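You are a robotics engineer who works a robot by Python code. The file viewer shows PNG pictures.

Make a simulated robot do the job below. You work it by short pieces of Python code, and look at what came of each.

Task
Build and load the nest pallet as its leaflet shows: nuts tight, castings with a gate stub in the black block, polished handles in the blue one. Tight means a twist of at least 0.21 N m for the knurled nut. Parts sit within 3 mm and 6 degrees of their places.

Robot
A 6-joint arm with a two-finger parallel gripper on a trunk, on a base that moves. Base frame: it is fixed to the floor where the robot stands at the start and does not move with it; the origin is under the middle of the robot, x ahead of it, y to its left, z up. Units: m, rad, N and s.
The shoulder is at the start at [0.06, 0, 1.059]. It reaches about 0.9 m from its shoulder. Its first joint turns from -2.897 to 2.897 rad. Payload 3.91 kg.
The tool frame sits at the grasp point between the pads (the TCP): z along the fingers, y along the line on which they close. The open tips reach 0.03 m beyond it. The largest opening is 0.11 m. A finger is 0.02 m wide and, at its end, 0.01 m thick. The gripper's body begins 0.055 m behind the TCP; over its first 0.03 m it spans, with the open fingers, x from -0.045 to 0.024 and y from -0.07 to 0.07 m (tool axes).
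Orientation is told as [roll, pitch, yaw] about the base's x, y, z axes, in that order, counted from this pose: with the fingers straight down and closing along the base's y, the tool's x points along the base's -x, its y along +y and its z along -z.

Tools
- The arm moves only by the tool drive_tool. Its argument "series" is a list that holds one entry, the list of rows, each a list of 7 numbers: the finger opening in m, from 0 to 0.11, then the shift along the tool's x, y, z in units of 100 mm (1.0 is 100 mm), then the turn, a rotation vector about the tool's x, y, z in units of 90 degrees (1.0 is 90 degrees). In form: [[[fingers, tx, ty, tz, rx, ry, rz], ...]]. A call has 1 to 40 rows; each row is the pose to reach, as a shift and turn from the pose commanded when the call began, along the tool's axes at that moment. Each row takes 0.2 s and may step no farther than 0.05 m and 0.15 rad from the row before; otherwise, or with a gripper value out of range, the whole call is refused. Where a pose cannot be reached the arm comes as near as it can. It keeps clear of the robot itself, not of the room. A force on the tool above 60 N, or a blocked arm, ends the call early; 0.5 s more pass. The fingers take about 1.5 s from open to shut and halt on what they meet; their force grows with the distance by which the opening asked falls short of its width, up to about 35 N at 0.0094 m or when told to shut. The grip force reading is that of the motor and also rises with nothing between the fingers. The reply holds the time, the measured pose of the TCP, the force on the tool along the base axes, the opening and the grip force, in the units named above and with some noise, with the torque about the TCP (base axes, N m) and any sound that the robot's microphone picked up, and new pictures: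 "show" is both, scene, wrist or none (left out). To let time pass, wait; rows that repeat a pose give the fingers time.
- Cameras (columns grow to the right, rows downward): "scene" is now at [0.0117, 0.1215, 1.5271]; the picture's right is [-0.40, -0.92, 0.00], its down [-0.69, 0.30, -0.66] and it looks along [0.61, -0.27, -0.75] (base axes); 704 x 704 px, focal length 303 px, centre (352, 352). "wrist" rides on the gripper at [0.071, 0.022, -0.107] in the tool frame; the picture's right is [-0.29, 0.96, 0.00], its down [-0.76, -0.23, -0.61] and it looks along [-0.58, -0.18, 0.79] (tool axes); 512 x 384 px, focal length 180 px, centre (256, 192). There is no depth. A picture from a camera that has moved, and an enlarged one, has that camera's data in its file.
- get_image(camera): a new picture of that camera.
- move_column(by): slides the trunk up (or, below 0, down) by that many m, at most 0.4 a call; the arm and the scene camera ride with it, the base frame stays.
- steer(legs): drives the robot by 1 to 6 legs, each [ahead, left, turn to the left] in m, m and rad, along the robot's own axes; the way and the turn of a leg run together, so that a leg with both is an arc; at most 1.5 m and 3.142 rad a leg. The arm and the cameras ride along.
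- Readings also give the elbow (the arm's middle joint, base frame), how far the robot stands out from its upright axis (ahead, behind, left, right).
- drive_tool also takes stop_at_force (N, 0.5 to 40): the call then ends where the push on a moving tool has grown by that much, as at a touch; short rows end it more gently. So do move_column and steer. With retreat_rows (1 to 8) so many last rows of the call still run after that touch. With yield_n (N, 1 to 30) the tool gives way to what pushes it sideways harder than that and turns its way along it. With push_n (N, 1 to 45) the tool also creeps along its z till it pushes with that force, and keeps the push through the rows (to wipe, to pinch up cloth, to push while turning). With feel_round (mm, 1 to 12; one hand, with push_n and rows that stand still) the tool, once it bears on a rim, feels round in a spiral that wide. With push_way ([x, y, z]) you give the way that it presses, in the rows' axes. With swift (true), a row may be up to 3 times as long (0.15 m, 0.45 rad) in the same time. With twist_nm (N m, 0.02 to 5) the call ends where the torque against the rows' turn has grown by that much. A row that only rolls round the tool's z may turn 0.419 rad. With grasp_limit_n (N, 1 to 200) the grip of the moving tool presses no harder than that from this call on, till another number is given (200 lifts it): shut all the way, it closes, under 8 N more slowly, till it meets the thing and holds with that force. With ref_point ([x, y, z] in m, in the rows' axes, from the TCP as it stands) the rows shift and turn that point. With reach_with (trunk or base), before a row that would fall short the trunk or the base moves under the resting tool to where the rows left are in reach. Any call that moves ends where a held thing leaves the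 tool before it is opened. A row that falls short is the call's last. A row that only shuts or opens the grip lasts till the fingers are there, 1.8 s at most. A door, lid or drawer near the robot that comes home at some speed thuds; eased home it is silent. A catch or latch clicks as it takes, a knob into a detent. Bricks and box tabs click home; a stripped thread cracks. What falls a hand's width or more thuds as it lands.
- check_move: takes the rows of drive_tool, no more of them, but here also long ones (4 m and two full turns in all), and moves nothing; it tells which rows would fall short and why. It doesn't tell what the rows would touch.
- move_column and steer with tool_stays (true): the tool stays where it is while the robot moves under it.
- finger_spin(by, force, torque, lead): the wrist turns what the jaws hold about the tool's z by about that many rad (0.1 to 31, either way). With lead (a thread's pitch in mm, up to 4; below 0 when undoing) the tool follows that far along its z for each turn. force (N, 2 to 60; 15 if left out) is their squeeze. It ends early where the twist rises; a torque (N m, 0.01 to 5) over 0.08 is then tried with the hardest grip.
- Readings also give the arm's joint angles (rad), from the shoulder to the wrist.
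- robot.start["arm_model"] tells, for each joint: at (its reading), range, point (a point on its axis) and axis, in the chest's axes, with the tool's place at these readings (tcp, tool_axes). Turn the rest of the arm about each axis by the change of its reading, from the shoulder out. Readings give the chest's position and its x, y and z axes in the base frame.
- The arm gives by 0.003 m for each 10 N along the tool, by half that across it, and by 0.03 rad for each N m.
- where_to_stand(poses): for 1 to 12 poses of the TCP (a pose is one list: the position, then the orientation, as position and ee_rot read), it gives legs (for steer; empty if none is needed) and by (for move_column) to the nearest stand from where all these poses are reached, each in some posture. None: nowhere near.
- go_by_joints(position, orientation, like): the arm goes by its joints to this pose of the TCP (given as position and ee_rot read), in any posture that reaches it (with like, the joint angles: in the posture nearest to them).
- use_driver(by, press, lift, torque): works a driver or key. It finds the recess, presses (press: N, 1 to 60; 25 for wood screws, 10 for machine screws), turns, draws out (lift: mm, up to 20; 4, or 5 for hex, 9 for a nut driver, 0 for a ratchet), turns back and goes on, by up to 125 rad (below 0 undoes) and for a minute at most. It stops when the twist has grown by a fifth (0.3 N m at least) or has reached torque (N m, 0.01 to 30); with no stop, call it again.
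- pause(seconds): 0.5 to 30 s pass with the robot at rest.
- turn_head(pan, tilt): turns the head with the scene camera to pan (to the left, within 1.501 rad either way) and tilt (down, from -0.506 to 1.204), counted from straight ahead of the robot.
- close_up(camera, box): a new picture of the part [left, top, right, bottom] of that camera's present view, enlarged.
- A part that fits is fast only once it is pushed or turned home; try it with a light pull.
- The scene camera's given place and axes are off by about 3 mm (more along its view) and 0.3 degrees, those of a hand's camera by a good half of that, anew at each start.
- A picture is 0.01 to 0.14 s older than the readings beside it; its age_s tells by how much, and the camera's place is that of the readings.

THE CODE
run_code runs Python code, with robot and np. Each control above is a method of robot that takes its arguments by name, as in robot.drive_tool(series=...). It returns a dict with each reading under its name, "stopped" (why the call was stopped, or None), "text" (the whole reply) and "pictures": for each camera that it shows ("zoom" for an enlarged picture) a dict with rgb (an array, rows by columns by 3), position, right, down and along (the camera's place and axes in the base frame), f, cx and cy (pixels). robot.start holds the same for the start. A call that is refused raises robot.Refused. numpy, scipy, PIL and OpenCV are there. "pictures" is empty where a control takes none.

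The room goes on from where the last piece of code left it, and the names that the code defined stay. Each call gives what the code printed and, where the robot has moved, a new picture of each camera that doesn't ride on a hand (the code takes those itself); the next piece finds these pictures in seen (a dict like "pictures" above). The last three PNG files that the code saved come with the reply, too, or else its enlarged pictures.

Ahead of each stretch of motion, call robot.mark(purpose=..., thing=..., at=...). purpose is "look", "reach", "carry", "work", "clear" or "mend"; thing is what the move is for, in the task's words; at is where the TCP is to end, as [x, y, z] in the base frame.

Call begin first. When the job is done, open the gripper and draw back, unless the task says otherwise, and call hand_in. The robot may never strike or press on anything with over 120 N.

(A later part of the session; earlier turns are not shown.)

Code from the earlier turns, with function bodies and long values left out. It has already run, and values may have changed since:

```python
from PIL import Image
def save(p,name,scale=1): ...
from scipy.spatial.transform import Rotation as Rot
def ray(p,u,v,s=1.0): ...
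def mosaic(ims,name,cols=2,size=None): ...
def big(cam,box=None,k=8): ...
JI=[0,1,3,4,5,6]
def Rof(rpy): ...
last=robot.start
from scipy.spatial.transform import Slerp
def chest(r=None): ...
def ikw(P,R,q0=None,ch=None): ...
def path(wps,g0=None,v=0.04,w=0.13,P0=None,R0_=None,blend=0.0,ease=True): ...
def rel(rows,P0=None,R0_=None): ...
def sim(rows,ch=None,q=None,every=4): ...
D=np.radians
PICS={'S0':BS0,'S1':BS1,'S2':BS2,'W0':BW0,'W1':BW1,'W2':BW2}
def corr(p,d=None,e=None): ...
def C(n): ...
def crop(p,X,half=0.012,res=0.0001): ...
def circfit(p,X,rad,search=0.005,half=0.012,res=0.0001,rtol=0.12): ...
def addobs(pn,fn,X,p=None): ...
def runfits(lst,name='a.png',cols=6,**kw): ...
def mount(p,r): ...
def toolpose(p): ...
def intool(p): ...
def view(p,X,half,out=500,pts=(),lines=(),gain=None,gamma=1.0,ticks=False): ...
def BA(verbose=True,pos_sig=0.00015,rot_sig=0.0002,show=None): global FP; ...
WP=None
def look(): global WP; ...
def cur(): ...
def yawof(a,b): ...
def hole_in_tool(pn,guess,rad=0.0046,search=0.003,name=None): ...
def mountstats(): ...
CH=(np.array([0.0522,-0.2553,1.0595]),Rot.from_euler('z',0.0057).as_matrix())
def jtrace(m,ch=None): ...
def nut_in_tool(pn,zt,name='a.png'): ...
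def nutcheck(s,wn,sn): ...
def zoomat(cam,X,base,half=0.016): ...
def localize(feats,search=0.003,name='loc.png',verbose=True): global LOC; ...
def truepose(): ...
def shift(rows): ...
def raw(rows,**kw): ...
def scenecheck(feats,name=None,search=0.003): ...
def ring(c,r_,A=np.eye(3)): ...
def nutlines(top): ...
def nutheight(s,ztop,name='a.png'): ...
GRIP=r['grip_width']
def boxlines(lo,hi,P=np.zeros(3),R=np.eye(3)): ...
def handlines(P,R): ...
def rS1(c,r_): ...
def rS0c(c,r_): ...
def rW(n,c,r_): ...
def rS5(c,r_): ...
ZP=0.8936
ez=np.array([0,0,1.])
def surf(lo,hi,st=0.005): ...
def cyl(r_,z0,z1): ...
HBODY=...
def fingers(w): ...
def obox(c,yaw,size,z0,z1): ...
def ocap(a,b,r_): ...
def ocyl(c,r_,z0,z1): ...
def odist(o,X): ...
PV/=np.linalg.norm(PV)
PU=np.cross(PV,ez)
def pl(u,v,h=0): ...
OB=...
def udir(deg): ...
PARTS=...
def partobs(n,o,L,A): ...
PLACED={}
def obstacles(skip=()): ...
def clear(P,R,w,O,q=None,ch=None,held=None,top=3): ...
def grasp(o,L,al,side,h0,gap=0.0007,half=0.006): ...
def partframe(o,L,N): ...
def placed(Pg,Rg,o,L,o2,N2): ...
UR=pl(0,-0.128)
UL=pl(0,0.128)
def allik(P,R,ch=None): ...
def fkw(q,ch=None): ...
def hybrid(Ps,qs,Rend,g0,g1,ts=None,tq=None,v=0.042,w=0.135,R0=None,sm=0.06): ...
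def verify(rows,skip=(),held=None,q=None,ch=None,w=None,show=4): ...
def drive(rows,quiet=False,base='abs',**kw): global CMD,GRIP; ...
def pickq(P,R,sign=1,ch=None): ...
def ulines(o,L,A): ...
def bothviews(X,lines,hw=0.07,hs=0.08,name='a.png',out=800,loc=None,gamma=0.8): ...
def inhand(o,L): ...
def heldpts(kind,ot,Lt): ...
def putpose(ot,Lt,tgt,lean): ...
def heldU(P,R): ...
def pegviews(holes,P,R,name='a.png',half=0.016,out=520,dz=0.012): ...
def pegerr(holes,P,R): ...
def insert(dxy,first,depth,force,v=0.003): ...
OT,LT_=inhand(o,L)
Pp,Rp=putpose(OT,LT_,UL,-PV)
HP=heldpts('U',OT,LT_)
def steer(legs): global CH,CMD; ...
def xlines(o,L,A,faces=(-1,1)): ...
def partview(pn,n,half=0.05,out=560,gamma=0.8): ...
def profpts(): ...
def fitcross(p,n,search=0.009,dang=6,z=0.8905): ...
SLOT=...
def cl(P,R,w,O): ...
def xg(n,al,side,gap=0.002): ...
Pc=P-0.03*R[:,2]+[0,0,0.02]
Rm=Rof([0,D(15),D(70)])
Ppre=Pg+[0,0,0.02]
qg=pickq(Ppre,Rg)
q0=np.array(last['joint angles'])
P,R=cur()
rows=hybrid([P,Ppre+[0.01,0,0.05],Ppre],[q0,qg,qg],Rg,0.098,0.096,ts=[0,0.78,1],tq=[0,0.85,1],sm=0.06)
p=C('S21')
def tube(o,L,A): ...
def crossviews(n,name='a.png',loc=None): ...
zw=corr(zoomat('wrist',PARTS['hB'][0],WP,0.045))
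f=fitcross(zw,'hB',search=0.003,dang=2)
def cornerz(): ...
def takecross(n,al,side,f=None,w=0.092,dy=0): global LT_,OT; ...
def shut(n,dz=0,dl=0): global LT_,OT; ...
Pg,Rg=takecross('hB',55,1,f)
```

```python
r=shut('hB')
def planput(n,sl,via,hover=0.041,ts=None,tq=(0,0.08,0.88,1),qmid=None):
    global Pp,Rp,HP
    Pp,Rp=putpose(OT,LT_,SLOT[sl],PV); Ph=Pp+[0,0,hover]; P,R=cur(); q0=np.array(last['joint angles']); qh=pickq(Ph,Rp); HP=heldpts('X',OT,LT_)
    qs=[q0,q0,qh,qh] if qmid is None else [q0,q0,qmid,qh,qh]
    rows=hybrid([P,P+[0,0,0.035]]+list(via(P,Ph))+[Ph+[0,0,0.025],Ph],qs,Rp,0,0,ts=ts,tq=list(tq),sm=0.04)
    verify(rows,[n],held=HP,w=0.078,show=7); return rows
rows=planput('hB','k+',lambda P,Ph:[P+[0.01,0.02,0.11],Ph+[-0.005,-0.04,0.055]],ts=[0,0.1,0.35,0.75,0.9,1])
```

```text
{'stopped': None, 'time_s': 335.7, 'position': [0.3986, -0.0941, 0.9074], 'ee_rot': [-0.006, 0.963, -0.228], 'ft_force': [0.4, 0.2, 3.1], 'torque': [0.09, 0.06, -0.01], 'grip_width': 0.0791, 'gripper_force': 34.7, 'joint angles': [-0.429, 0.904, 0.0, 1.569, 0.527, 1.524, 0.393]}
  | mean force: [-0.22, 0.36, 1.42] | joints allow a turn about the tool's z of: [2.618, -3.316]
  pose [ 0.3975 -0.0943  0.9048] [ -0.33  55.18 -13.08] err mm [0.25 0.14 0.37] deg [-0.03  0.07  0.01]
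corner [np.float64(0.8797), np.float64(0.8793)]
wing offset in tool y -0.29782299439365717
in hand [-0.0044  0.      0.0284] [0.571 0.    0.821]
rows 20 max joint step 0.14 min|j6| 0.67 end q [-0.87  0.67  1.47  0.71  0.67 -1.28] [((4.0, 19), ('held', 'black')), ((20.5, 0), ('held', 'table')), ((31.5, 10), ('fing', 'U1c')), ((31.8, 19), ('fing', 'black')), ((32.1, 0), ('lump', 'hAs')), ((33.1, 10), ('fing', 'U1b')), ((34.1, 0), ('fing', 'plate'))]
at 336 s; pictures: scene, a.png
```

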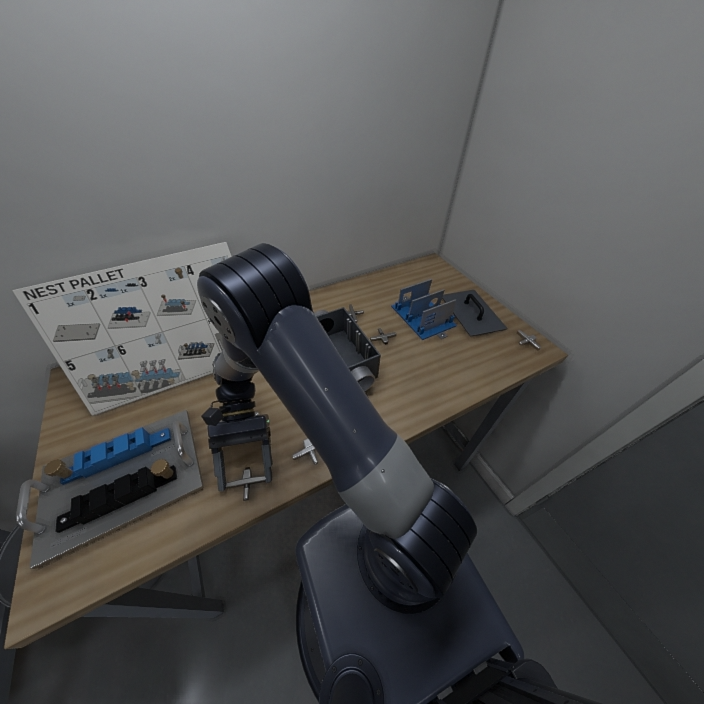

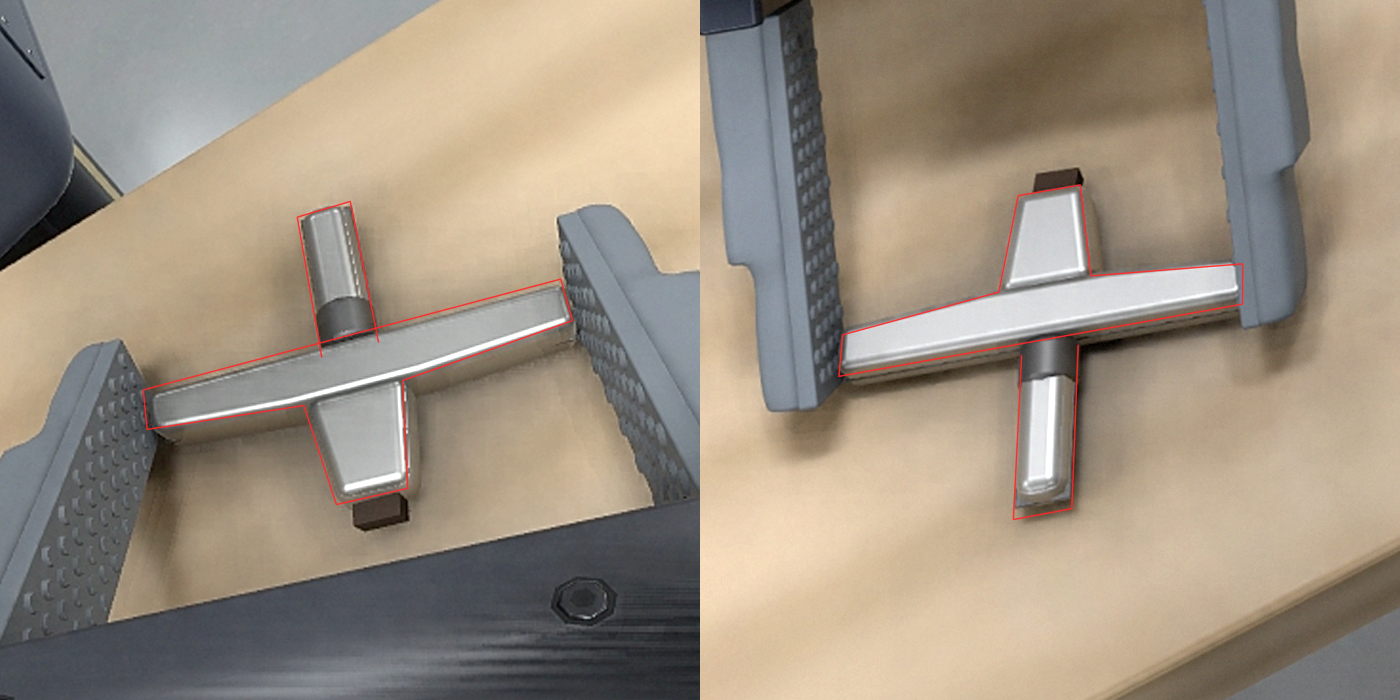

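```python
rows=planput('hB','k+',lambda P,Ph:[P+[0.01,0.02,0.11],Ph+[-0.005,-0.04,0.052]],hover=0.043,ts=[0,0.1,0.35,0.75,0.9,1])
robot.mark(purpose='carry',thing='casting with a gate stub',at=Pp.tolist())
r=drive(rows); save(WP,'w.png',2)
def blocklines(u):
    out=[]
    for a,b in[(-0.061,-0.04675),(-0.03325,-0.00675),(0.00675,0.03325),(0.04675,0.061)]:
        out.append([pl(u+du,v,0.932-ZP) for du,v in[(-0.02,a),(0.02,a),(0.02,b),(-0.02,b),(-0.02,a)]])
    return out
def socket(sl): return [[SLOT[sl]+a*PU+b*PV for a,b in[(-0.00625,-0.00675),(0.00625,-0.00675),(0.00625,0.00675),(-0.00625,0.00675),(-0.00625,-0.00675)]]]
def putviews(sl,P,R,loc=None,name='a.png'):
    o_,L_,A_=heldU(P,R); u=-0.047 if sl[0]=='k' else 0.047
    return bothviews(SLOT[sl]+[0,0,0.025],xlines(o_,L_,A_)+blocklines(u)+socket(sl),hw=0.06,hs=0.06,out=850,loc=loc,gamma=0.6,name=name)
def stemerr(sl,P,R):
    o_,L_,A_=heldU(P,R); B=np.array([PU,PV,ez]).T
    print('  tip-socket (u,v,z)',((o_+0.031*L_-SLOT[sl])@B*1000).round(2),'base',((o_-SLOT[sl])@B*1000).round(2),'wing yaw %.2f roll %.2f'%(np.degrees(np.arcsin(A_@PV*np.sign(A_@PU))),np.degrees(np.arcsin(A_[2]*np.sign(A_@PU)))))
    return o_+0.02*L_-SLOT[sl]
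P,R=cur(); putviews('k+',P,R); stemerr('k+',P,R)
```

```text
rows 20 max joint step 0.14 min|j6| 0.67 end q [-0.87  0.67  1.47  0.71  0.67 -1.28] [((6.0, 19), ('held', 'black')), ((20.5, 0), ('held', 'table')), ((31.1, 10), ('fing', 'U1c')), ((32.1, 0), ('lump', 'hAs')), ((32.7, 10), ('fing', 'U1b')), ((33.4, 19), ('fing', 'black')), ((34.1, 0), ('fing', 'plate'))]
{'stopped': None, 'time_s': 340.7, 'position': [0.444, 0.1543, 0.993], 'ee_rot': [-0.003, -0.612, 1.663], 'ft_force': [-0.6, 0.2, -1.0], 'torque': [0.0, 0.02, 0.01], 'grip_width': 0.0791, 'gripper_force': 34.8, 'joint angles': [-0.867, 0.661, 0.0, 1.468, 0.702, 0.677, -1.272]}
  | joints allow a turn about the tool's z of: [4.189, -1.745]
  pose [0.4421 0.154  0.9919] [ -0.09 -34.97  95.39] err mm [-0.68  0.34  2.12] deg [ 0.16 -0.06  0.  ]
  tip-socket (u,v,z) [-0.58  0.54 14.17] base [-0.62  0.46 45.17] wing yaw 0.00 roll 0.07
at 341 s; pictures: scene, w.png, a.png
```

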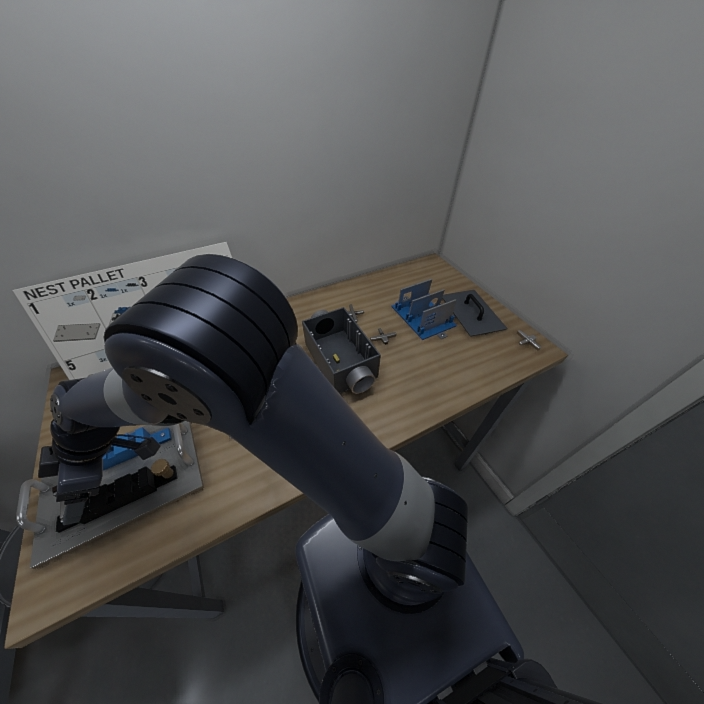

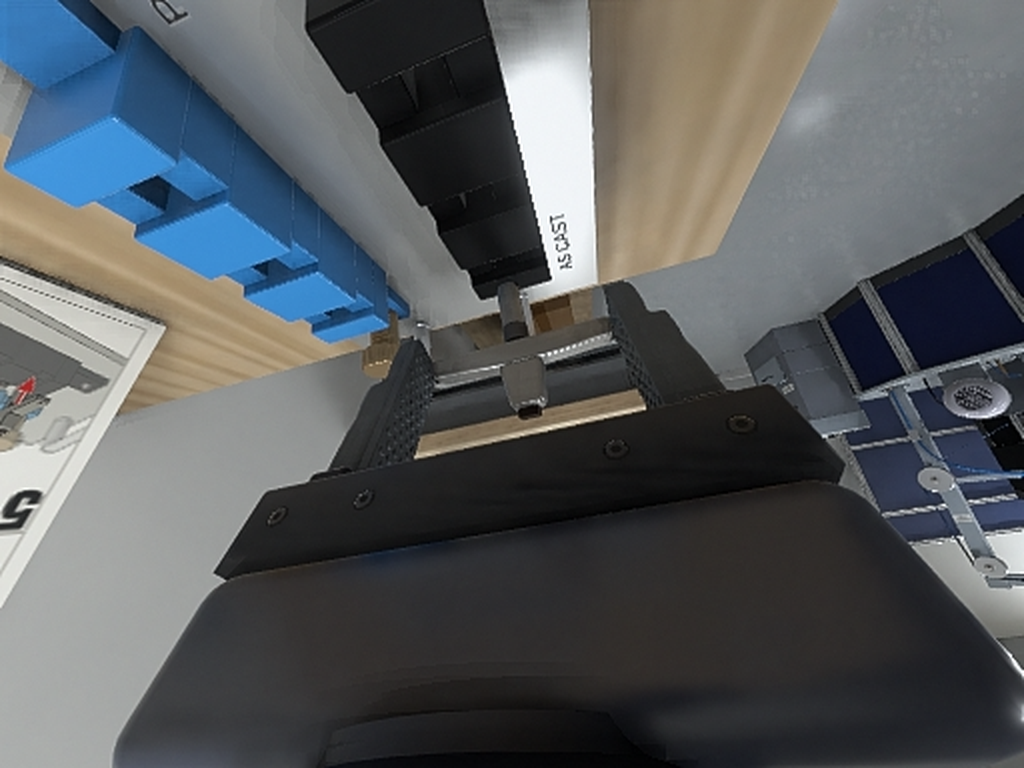

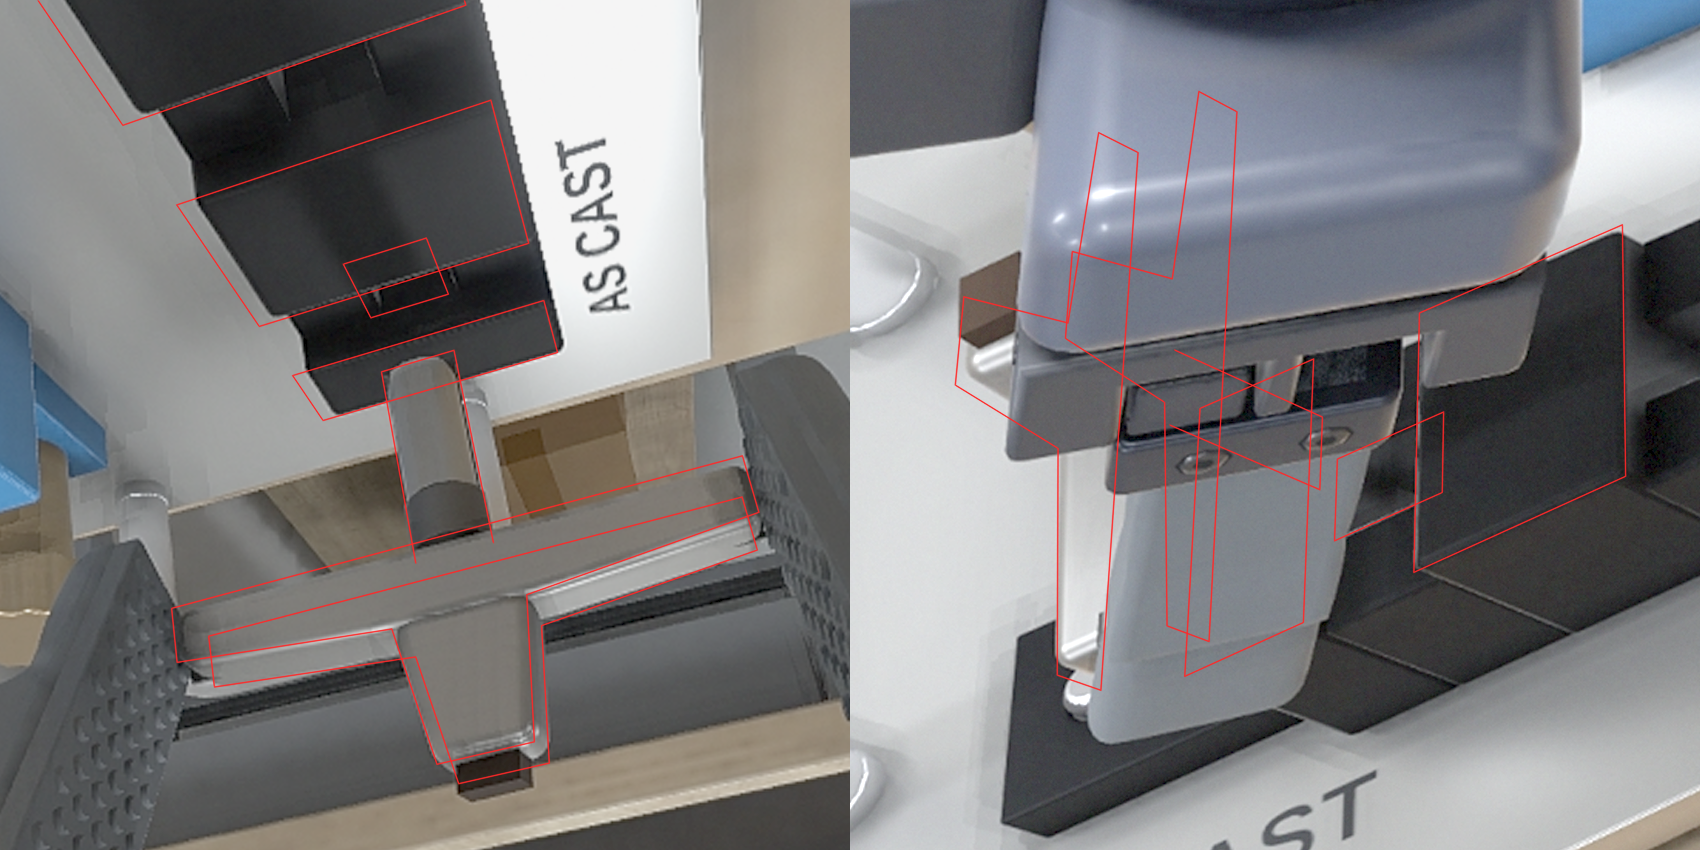

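```python
r=insert((-0.0005,-0.0005),0.008,0.049,5,v=0.005)
P,R=cur(); putviews('k+',P,R); stemerr('k+',P,R)
```

```text
{'stopped': "stopped in row 11: the force on the tool changed by as much as was asked; the commanded pose now lies on the row's line, as far along as the tool got", 'time_s': 343.7, 'position': [0.4434, 0.1529, 0.9483], 'ee_rot': [-0.001, -0.612, 1.663], 'ft_force': [0.6, 0.3, -0.9], 'torque': [-0.03, 0.06, -0.01], 'grip_width': 0.0791, 'gripper_force': 34.8, 'joint angles': [-0.866, 0.74, 0.0, 1.499, 0.805, 0.599, -1.401]}
  | joints allow a turn about the tool's z of: [4.363, -1.571]
  pose [0.4435 0.1542 0.9462] [ -0.09 -35.    95.31] err mm [1.88 0.71 3.26] deg [ 0.03 -0.   -0.09]
  tip-socket (u,v,z) [  0.85   0.64 -31.56] base [ 0.81  0.55 -0.56] wing yaw -0.08 roll 0.08
at 344 s; pictures: scene, a.png
```

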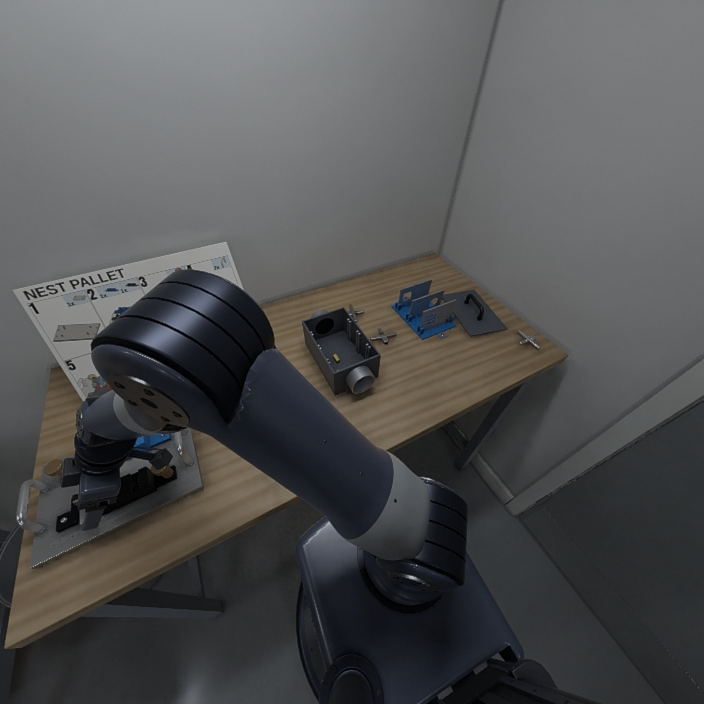

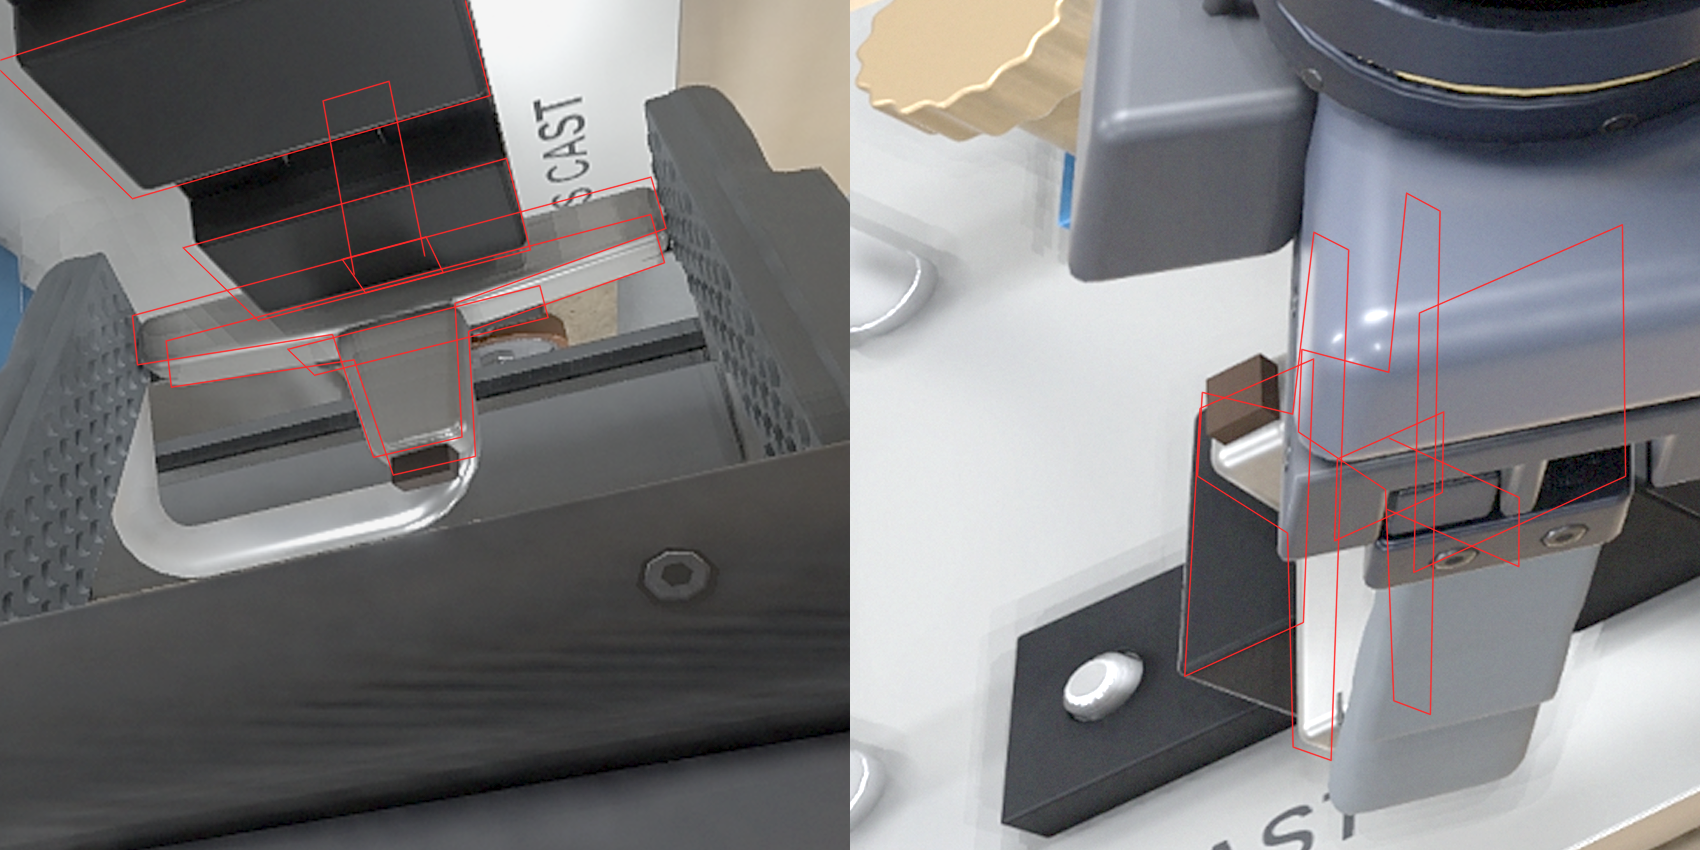

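```python
PICS['S22']=big('scene',[264,264,616,440])
for n in('hD','hE','hX'):
    f=fitcross(C('S22'),n,search=0.003,dang=3); print(n,((f[0]-PARTS[n][0])*1000).round(2),np.degrees(np.arctan2(f[1][1],f[1][0])).round(1)); PARTS[n]=f
mosaic([partview('S22',n,half=0.06) for n in('hD','hE','hX')],'a.png',cols=3)
p=C('S22'); bo=OB['box']
Image.fromarray(view(p,np.array([0.6,-0.45,0.93]),0.17,1000,lines=boxlines(-bo[3],bo[3],bo[1],bo[2]),gamma=0.6)['rgb']).save('b.png')
PLACED['hB']=SLOT['k+']; PARTS.pop('hB')
def release(w=0.092,back=0.02,up=0.025):
    P,R=cur(); Pc=P-back*R[:,2]+[0,0,up]
    return [(P,R,w)]+path([(Pc,R,w)],g0=w,v=0.02,ease=False)
Pg,Rg=xg('hD',52,1); print(Rg[:,1]); DY=0.005*np.sign(-Rg[1,1]); Pg=Pg+DY*Rg[:,1]
print(cl(Pg,Rg,0.098,obstacles(['hD'])),[q[JI].round(2) for q in allik(Pg,Rg)],[q[JI].round(2) for q in allik(Pg+[0,0,0.1],Rg)])
```

```text
hD [ 0.3  -0.04  0.  ] -6.0
hE [-1.71  0.36  0.  ] -100.4
hX [ 0.6  -0.12  0.  ] 93.2
[-0.105  -0.9945  0.    ]
[(6.3, 'body', 'box'), (19.1, 'fing', 'box'), (26.8, 'lump', 'table')] [array([ 0.57,  0.77,  1.87, -0.83, -0.5 , -2.67]), array([0.57, 0.77, 1.87, 2.31, 0.5 , 0.47])] [array([ 0.57,  0.51,  1.85, -1.39, -0.36, -2.06]), array([0.57, 0.51, 1.85, 1.75, 0.36, 1.08])]
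at 344 s; pictures: a.png, b.png
```

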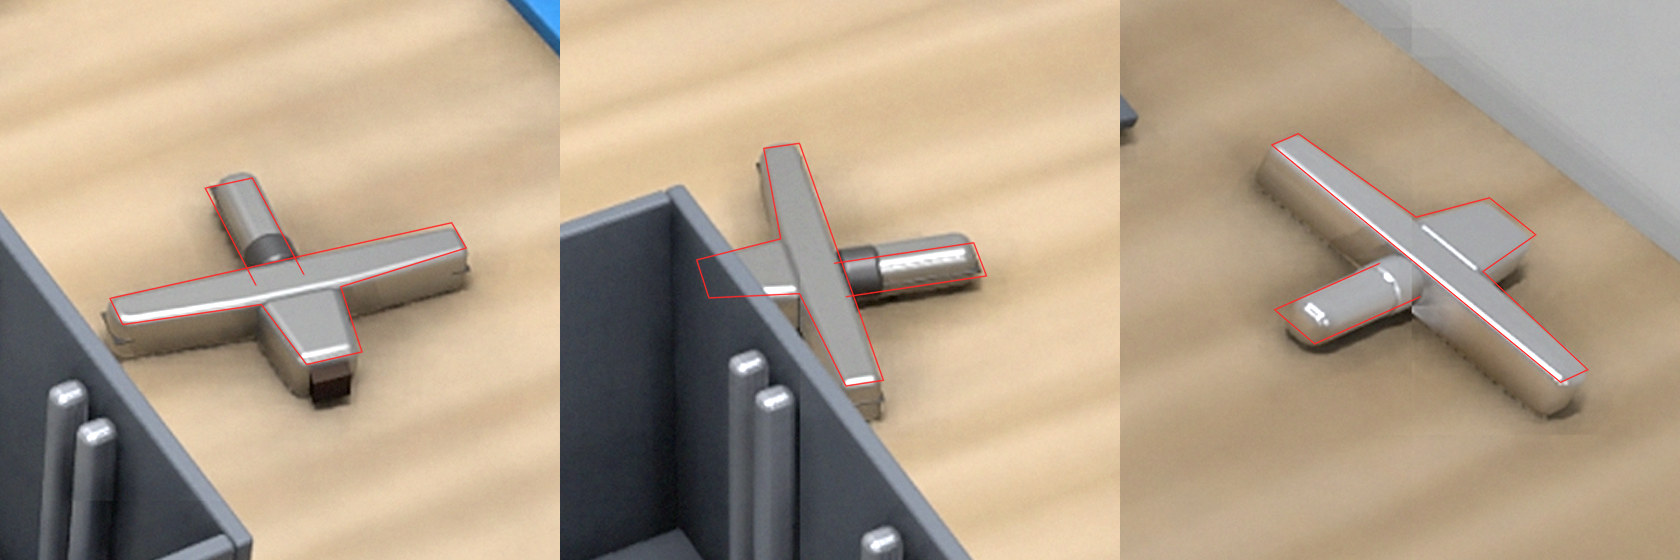

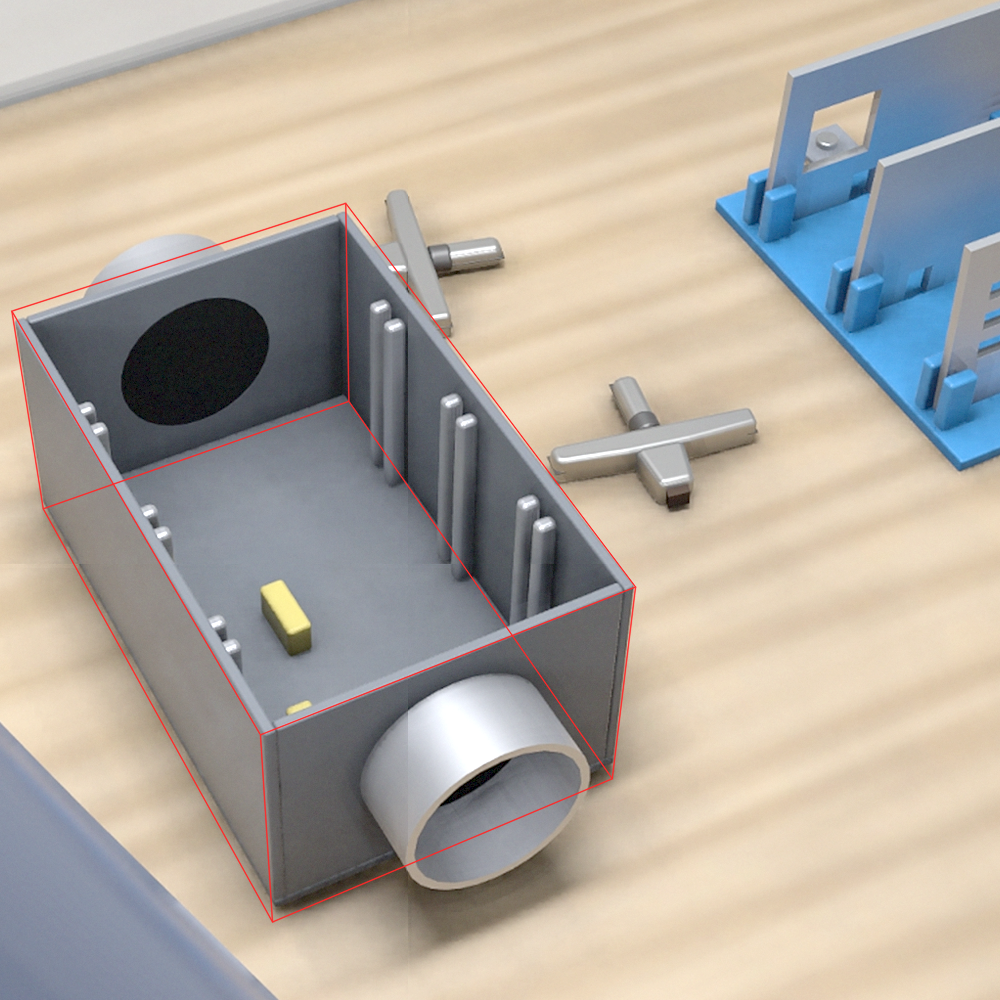

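```python
ct=intool(dict(WP)); 
for uv in[(768,385),(268,492),(845,468),(216,575)]:
    o_,d_=ray(ct,*uv,2); print((o_+d_*(0.024-o_[0])/d_[0]).round(4))
rowsA=release(); Pc,Rc,_=rowsA[-1]; qc,_=ikw(Pc,Rc,last['joint angles'],CH)
Ppre=Pg+[0,-0.004,0.022]; qg=pickq(Ppre,Rg)
rows=hybrid([Pc,Pc+[0.0,-0.04,0.05],(0.52,-0.2,1.075),Ppre+[-0.01,0.03,0.135],Ppre+[0,-0.01,0.085],Ppre],[qc,qg,qg],Rg,0.092,0.098,ts=[0,0.08,0.42,0.74,0.85,1],tq=[0,0.8,1],R0=Rc,sm=0.04)
verify(rowsA[1:]+rows+[(Pg,Rg,0.098)],['hD'],show=8)
```

```text
[ 0.024   0.0533 -0.0575]
[ 0.024  -0.0522 -0.0574]
[ 0.024   0.0533 -0.076 ]
[ 0.024  -0.0519 -0.0759]
rows 42 max joint step 0.30 min|j6| 0.38 end q [0.57 0.77 1.87 2.31 0.5  0.47] [((6.3, 0), ('fing', 'hBw')), ((6.3, 41), ('body', 'box')), ((16.7, 0), ('fing', 'blue')), ((19.1, 41), ('fing', 'box')), ((25.2, 0), ('fing', 'black')), ((26.5, 38), ('fing', 'rack')), ((26.8, 41), ('lump', 'table')), ((27.7, 41), ('wrist', 'box'))]
at 344 s; pictures: none, as the robot has not moved
```

```python
HBODY['body']=surf((-0.024,-0.055,-0.1),(0.024,0.055,-0.055),0.008)
def fingers(w):
    a=np.vstack([surf((-0.01,w/2,0.012),(0.01,w/2+0.0105,0.03),0.003),surf((-0.011,w/2,-0.078),(0.011,w/2+0.0155,0.012),0.004)])
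    return np.vstack([a,a*[1,-1,1]])
DY=0.003; Pg,Rg=xg('hD',52,1); Pg=Pg+DY*Rg[:,1]; Ppre=Pg+[0,-0.001,0.022]
robot.mark(purpose='clear',thing='casting with a gate stub',at=Pc.tolist())
r=drive(rowsA,base='rel'); Pc,Rc=cur(); qc=np.array(last['joint angles'])
rows=hybrid([Pc,Pc+[0.0,-0.04,0.05],(0.52,-0.2,1.075),Ppre+[-0.01,0.03,0.135],Ppre+[0,-0.01,0.085],Ppre],[qc,qg,qg],Rg,0.092,0.098,ts=[0,0.08,0.42,0.74,0.85,1],tq=[0,0.8,1],sm=0.04)
verify(rows+[(Pg,Rg,0.098)],['hD'],show=6); assert len(rows)<=40
robot.mark(purpose='reach',thing='second casting',at=Pg.tolist())
r=drive(rows); crossviews('hD')
zw=corr(zoomat('wrist',PARTS['hD'][0],WP,0.045)); f=fitcross(zw,'hD',search=0.003,dang=2); print((f[0]-PARTS['hD'][0])*1000,np.degrees(np.arctan2(f[1][1],f[1][0])))
PICS['S23']=big('scene',[0,352,264,616]); PICS['W23']=big('wrist',[256,0,512,192],k=4)
Image.fromarray(view(C('S23'),SLOT['k+']+[0,0,0.005],0.06,700,lines=xlines(SLOT['k+'],-ez,PU),gamma=0.7)['rgb']).save('b.png'); save(WP,'w.png',2)
```

```text
{'stopped': None, 'time_s': 345.2, 'position': [0.4433, 0.1403, 0.9885], 'ee_rot': [-0.002, -0.609, 1.661], 'ft_force': [0.4, -0.4, 0.6], 'torque': [-0.01, 0.0, -0.02], 'grip_width': 0.0923, 'gripper_force': 0.0, 'joint angles': [-0.85, 0.648, 0.0, 1.506, 0.726, 0.67, -1.314]}
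  | joints allow a turn about the tool's z of: [4.189, -1.571]
  pose [0.444  0.1418 0.9879] [ -0.12 -34.83  95.22] err mm [-0.46 -0.93  0.38] deg [-0.16 -0.04 -0.11]
rows 39 max joint step 0.31 min|j6| 0.37 end q [0.57 0.77 1.87 2.32 0.49 0.46] [((14.0, 38), ('fing', 'box')), ((19.1, 38), ('body', 'box')), ((26.1, 38), ('wrist', 'box')), ((26.8, 38), ('lump', 'table')), ((31.3, 35), ('fing', 'rack')), ((33.9, 38), ('fing', 'rackbase'))]
{'stopped': None, 'time_s': 353.8, 'position': [0.6253, -0.5365, 0.9316], 'ee_rot': [0.002, 0.909, 3.036], 'ft_force': [0.3, 0.1, 0.5], 'torque': [0.01, 0.02, 0.05], 'grip_width': 0.0974, 'gripper_force': 0.1, 'joint angles': [0.565, 0.698, 0.0, 1.873, 2.227, 0.45, 0.572]}
  | joints allow a turn about the tool's z of: [2.443, -3.491]
  pose [ 0.6247 -0.5355  0.9308] [  0.06  52.05 173.86] err mm [0.79 0.39 1.41] deg [-0.04 -0.05 -0.16]
[0.51   1.9823 0.    ] -7.813197067725717
at 354 s; pictures: scene, a.png, b.png, w.png
```

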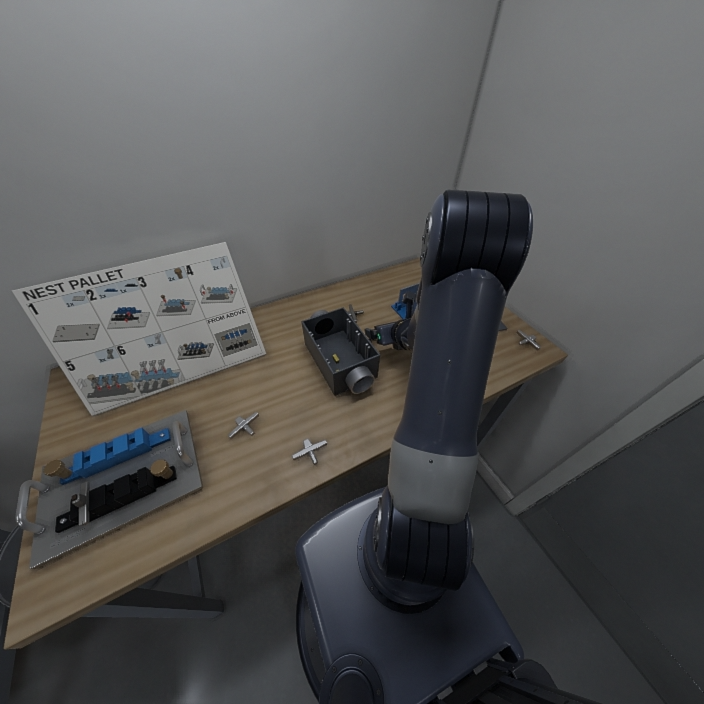

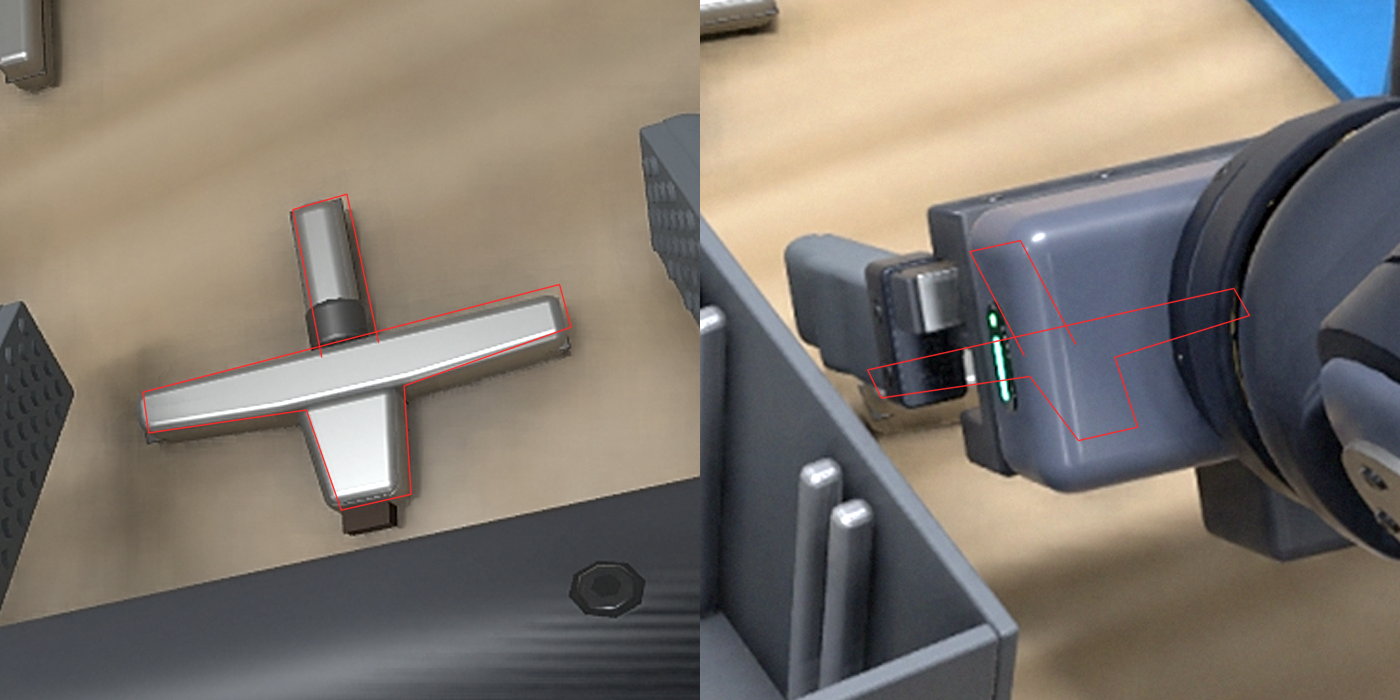

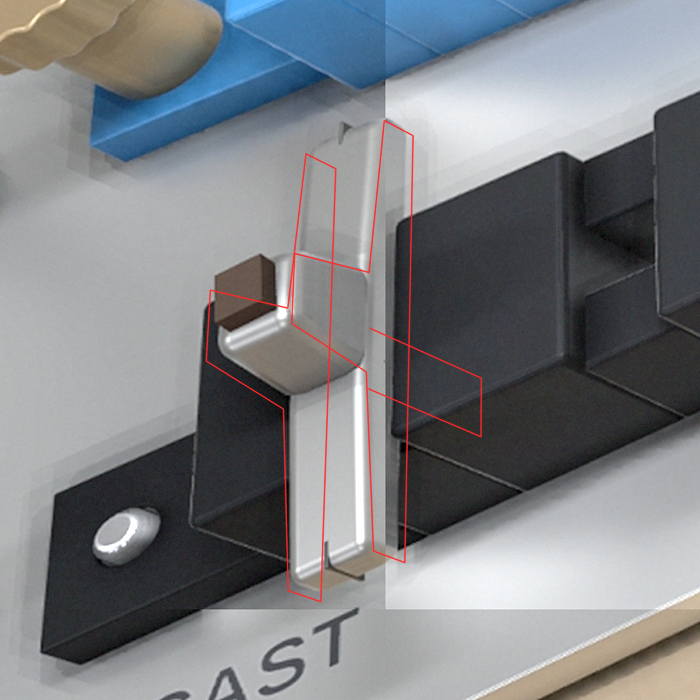

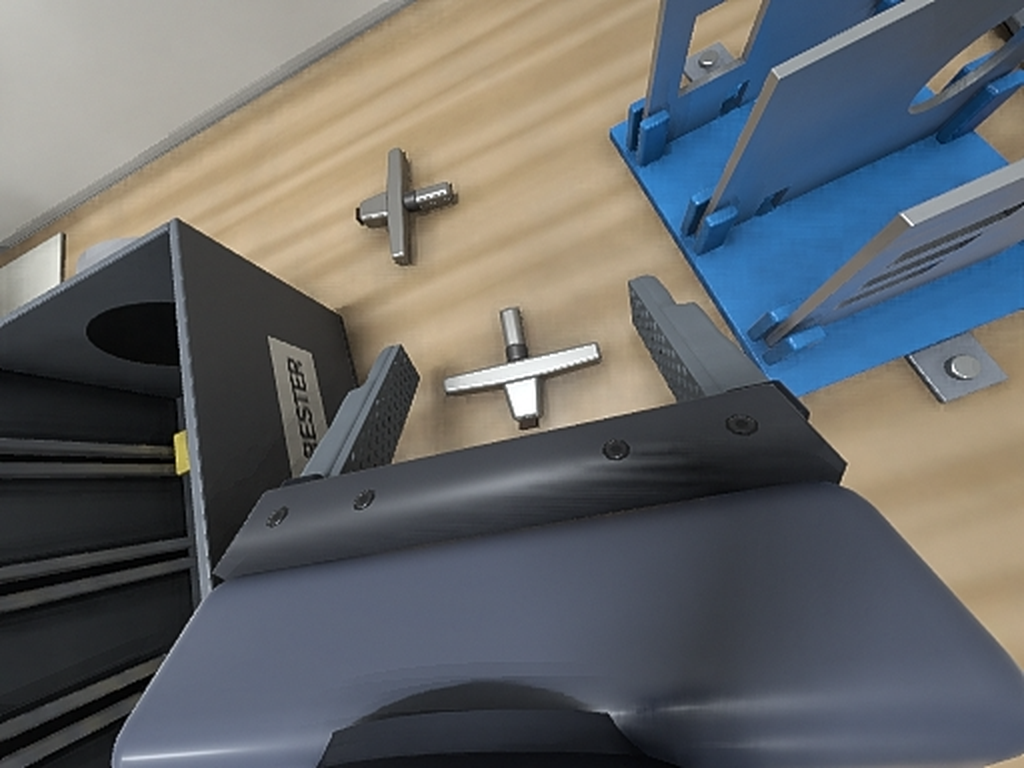

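```python
def fitview(p,f,half=0.048,out=800): return view(p,f[0],half,out,lines=xlines(f[0],f[1],np.cross(f[1],ez),faces=(-1,)),gamma=0.9)['rgb']
f2=(PARTS['hD'][0]+[-0.0004,0.0013,0],udir(-7.2))
mosaic([fitview(zw,f),fitview(zw,f2)],'a.png')
```

```text
at 354 s; pictures: a.png
```

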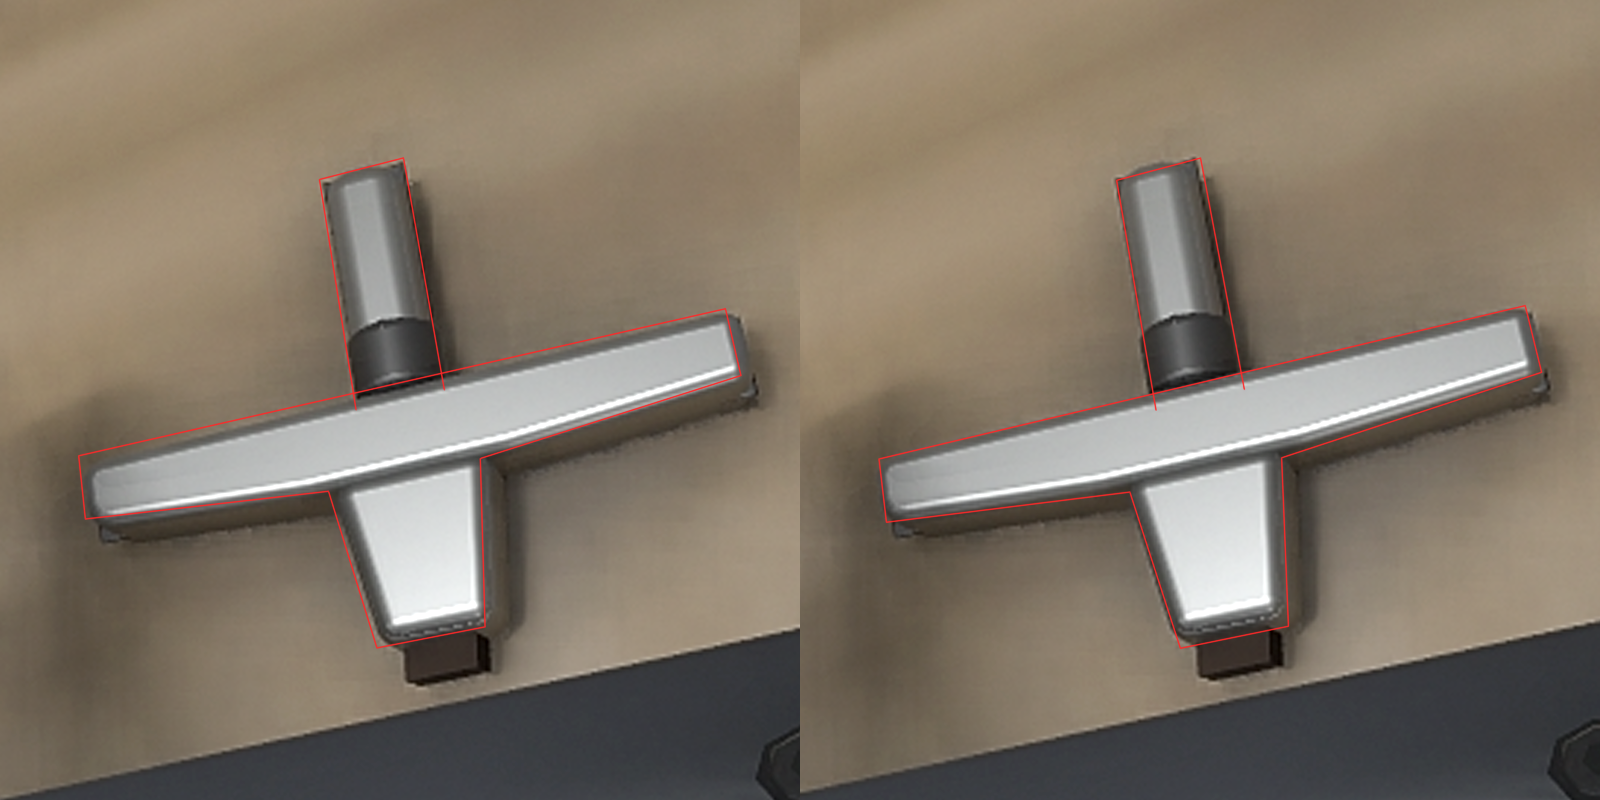

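```python
f2=(f2[0],udir(-7.0))
Pg,Rg=takecross('hD',52,1,f2,w=0.094,dy=0.001)
cz=cornerz(); r=shut('hD',dz=(0.881-np.mean(cz)) if np.mean(cz)>0.8822 else 0)
```

```text
{'stopped': None, 'time_s': 355.7, 'position': [0.6244, -0.5324, 0.9072], 'ee_rot': [-0.001, 0.906, 3.019], 'ft_force': [0.0, -0.4, 0.6], 'torque': [-0.03, -0.01, 0.01], 'grip_width': 0.0943, 'gripper_force': 0.1, 'joint angles': [0.55, 0.757, 0.0, 1.883, 2.375, 0.482, 0.436]}
  | joints allow a turn about the tool's z of: [2.443, -3.316]
  pose [ 0.6237 -0.5315  0.9076] [ -0.05  51.85 172.89] err mm [-0.09 -0.22  0.09] deg [ 0.05  0.14 -0.08]
corner [np.float64(0.8813), np.float64(0.8812)] part in grasp frame err mm [ 0.2 -0.1  0.1]
{'stopped': None, 'time_s': 356.9, 'position': [0.6251, -0.5327, 0.9065], 'ee_rot': [0.003, 0.908, 3.029], 'ft_force': [0.0, -0.1, -0.5], 'torque': [-0.04, 0.04, 0.05], 'grip_width': 0.0792, 'gripper_force': 34.9, 'joint angles': [0.553, 0.763, 0.0, 1.88, 2.365, 0.489, 0.436]}
  | mean force: [-0.04, -0.06, -0.36] | joints allow a turn about the tool's z of: [2.443, -3.316]
  pose [ 0.6235 -0.5317  0.9057] [  0.36  52.01 173.67] err mm [-0.16 -0.21 -1.98] deg [-0.27 -0.13  0.47]
corner [np.float64(0.8791), np.float64(0.8795)]
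wing offset in tool y 1.3155815355598588
in hand [-0.0038  0.      0.0287] [0.6155 0.     0.7882]
at 357 s; pictures: scene, a.png
```

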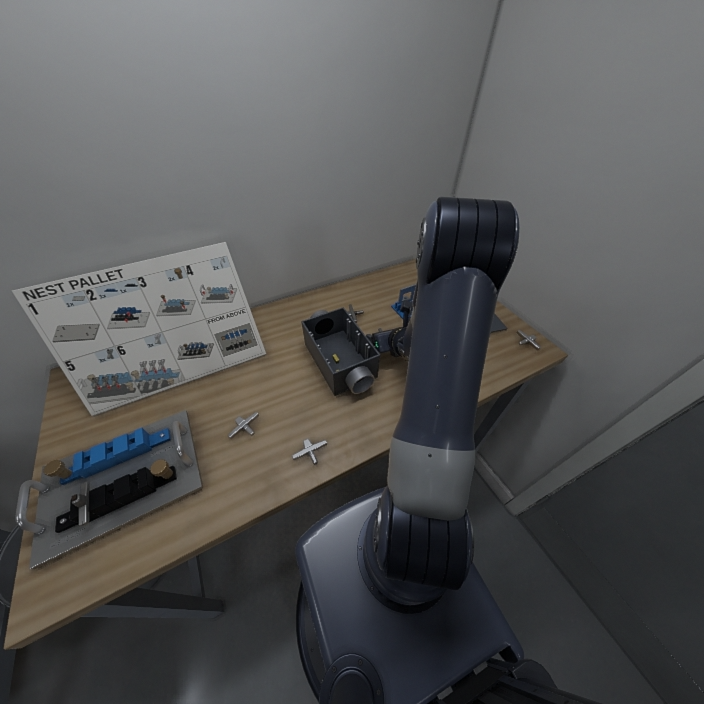

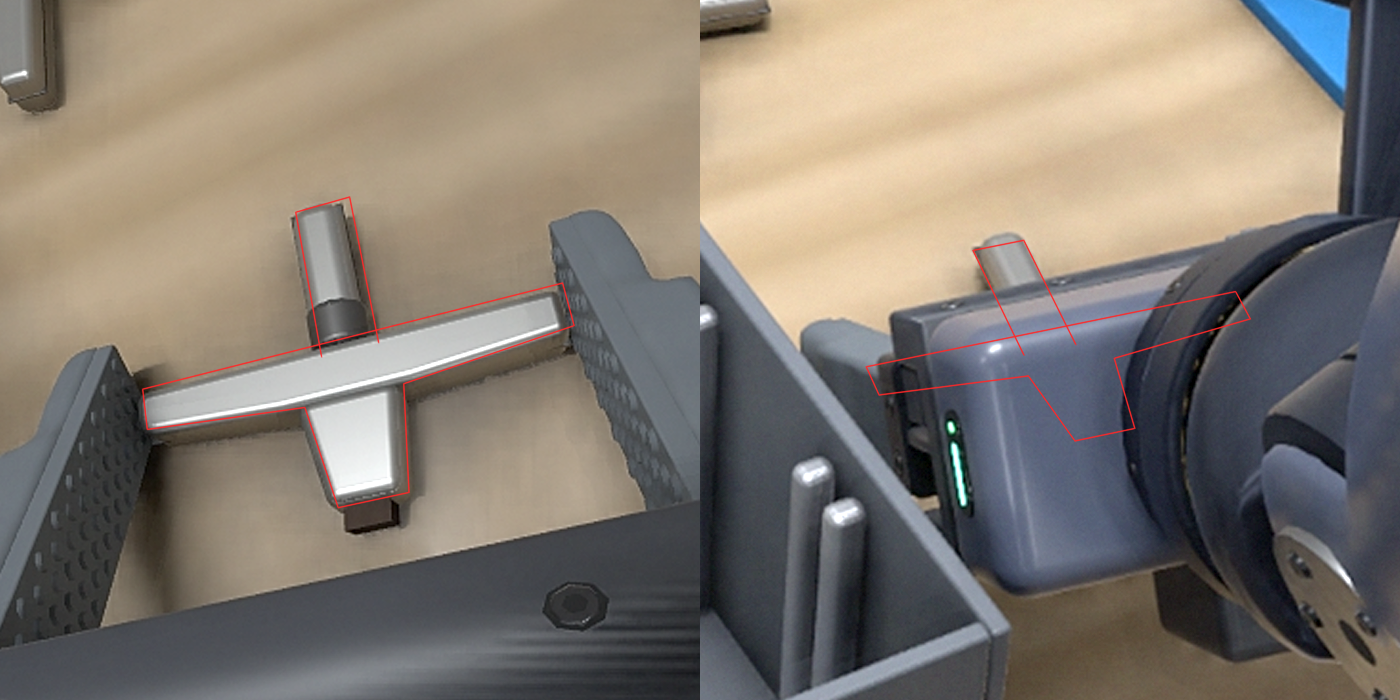

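```python
rows=planput('hD','k0',lambda P,Ph:[P+[-0.005,-0.008,0.10],P+[-0.03,0.02,0.165],np.array([0.52,-0.25,1.085]),Ph+[0.005,-0.05,0.05]],hover=0.043,ts=[0,0.06,0.17,0.3,0.58,0.86,0.94,1],tq=(0,0.18,0.9,1))
```

```text
rows 38 max joint step 0.31 min|j6| 0.39 end q [-0.79  0.61  1.6   0.87  0.66 -1.51] [((6.0, 37), ('held', 'black')), ((15.0, 0), ('body', 'box')), ((20.0, 0), ('fing', 'box')), ((20.8, 0), ('held', 'table')), ((28.0, 36), ('held', 'hBs')), ((28.2, 37), ('held', 'hBw')), ((32.5, 0), ('wrist', 'box'))]
at 357 s; pictures: none, as the robot has not moved
```

```python
robot.mark(purpose='carry',thing='second casting',at=Pp.tolist())
r=drive(rows)
P,R=cur(); putviews('k0',P,R); stemerr('k0',P,R)
```

```text
{'stopped': None, 'time_s': 365.6, 'position': [0.4451, 0.1138, 0.9891], 'ee_rot': [0.0, -0.664, 1.669], 'ft_force': [0.2, 1.7, -0.6], 'torque': [-0.01, -0.01, 0.0], 'grip_width': 0.0792, 'gripper_force': 34.8, 'joint angles': [-0.791, 0.604, 0.0, 1.604, 0.873, 0.663, -1.506]}
  | joints allow a turn about the tool's z of: [4.538, -1.396]
  pose [0.4442 0.1139 0.9895] [ -0.12 -38.02  95.68] err mm [-2.35  0.95  0.21] deg [ 0.05 -0.09  0.26]
  tip-socket (u,v,z) [-2.26  1.2  12.23] base [-2.31  1.18 43.23] wing yaw 0.26 roll 0.09
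at 366 s; pictures: scene, a.png
```

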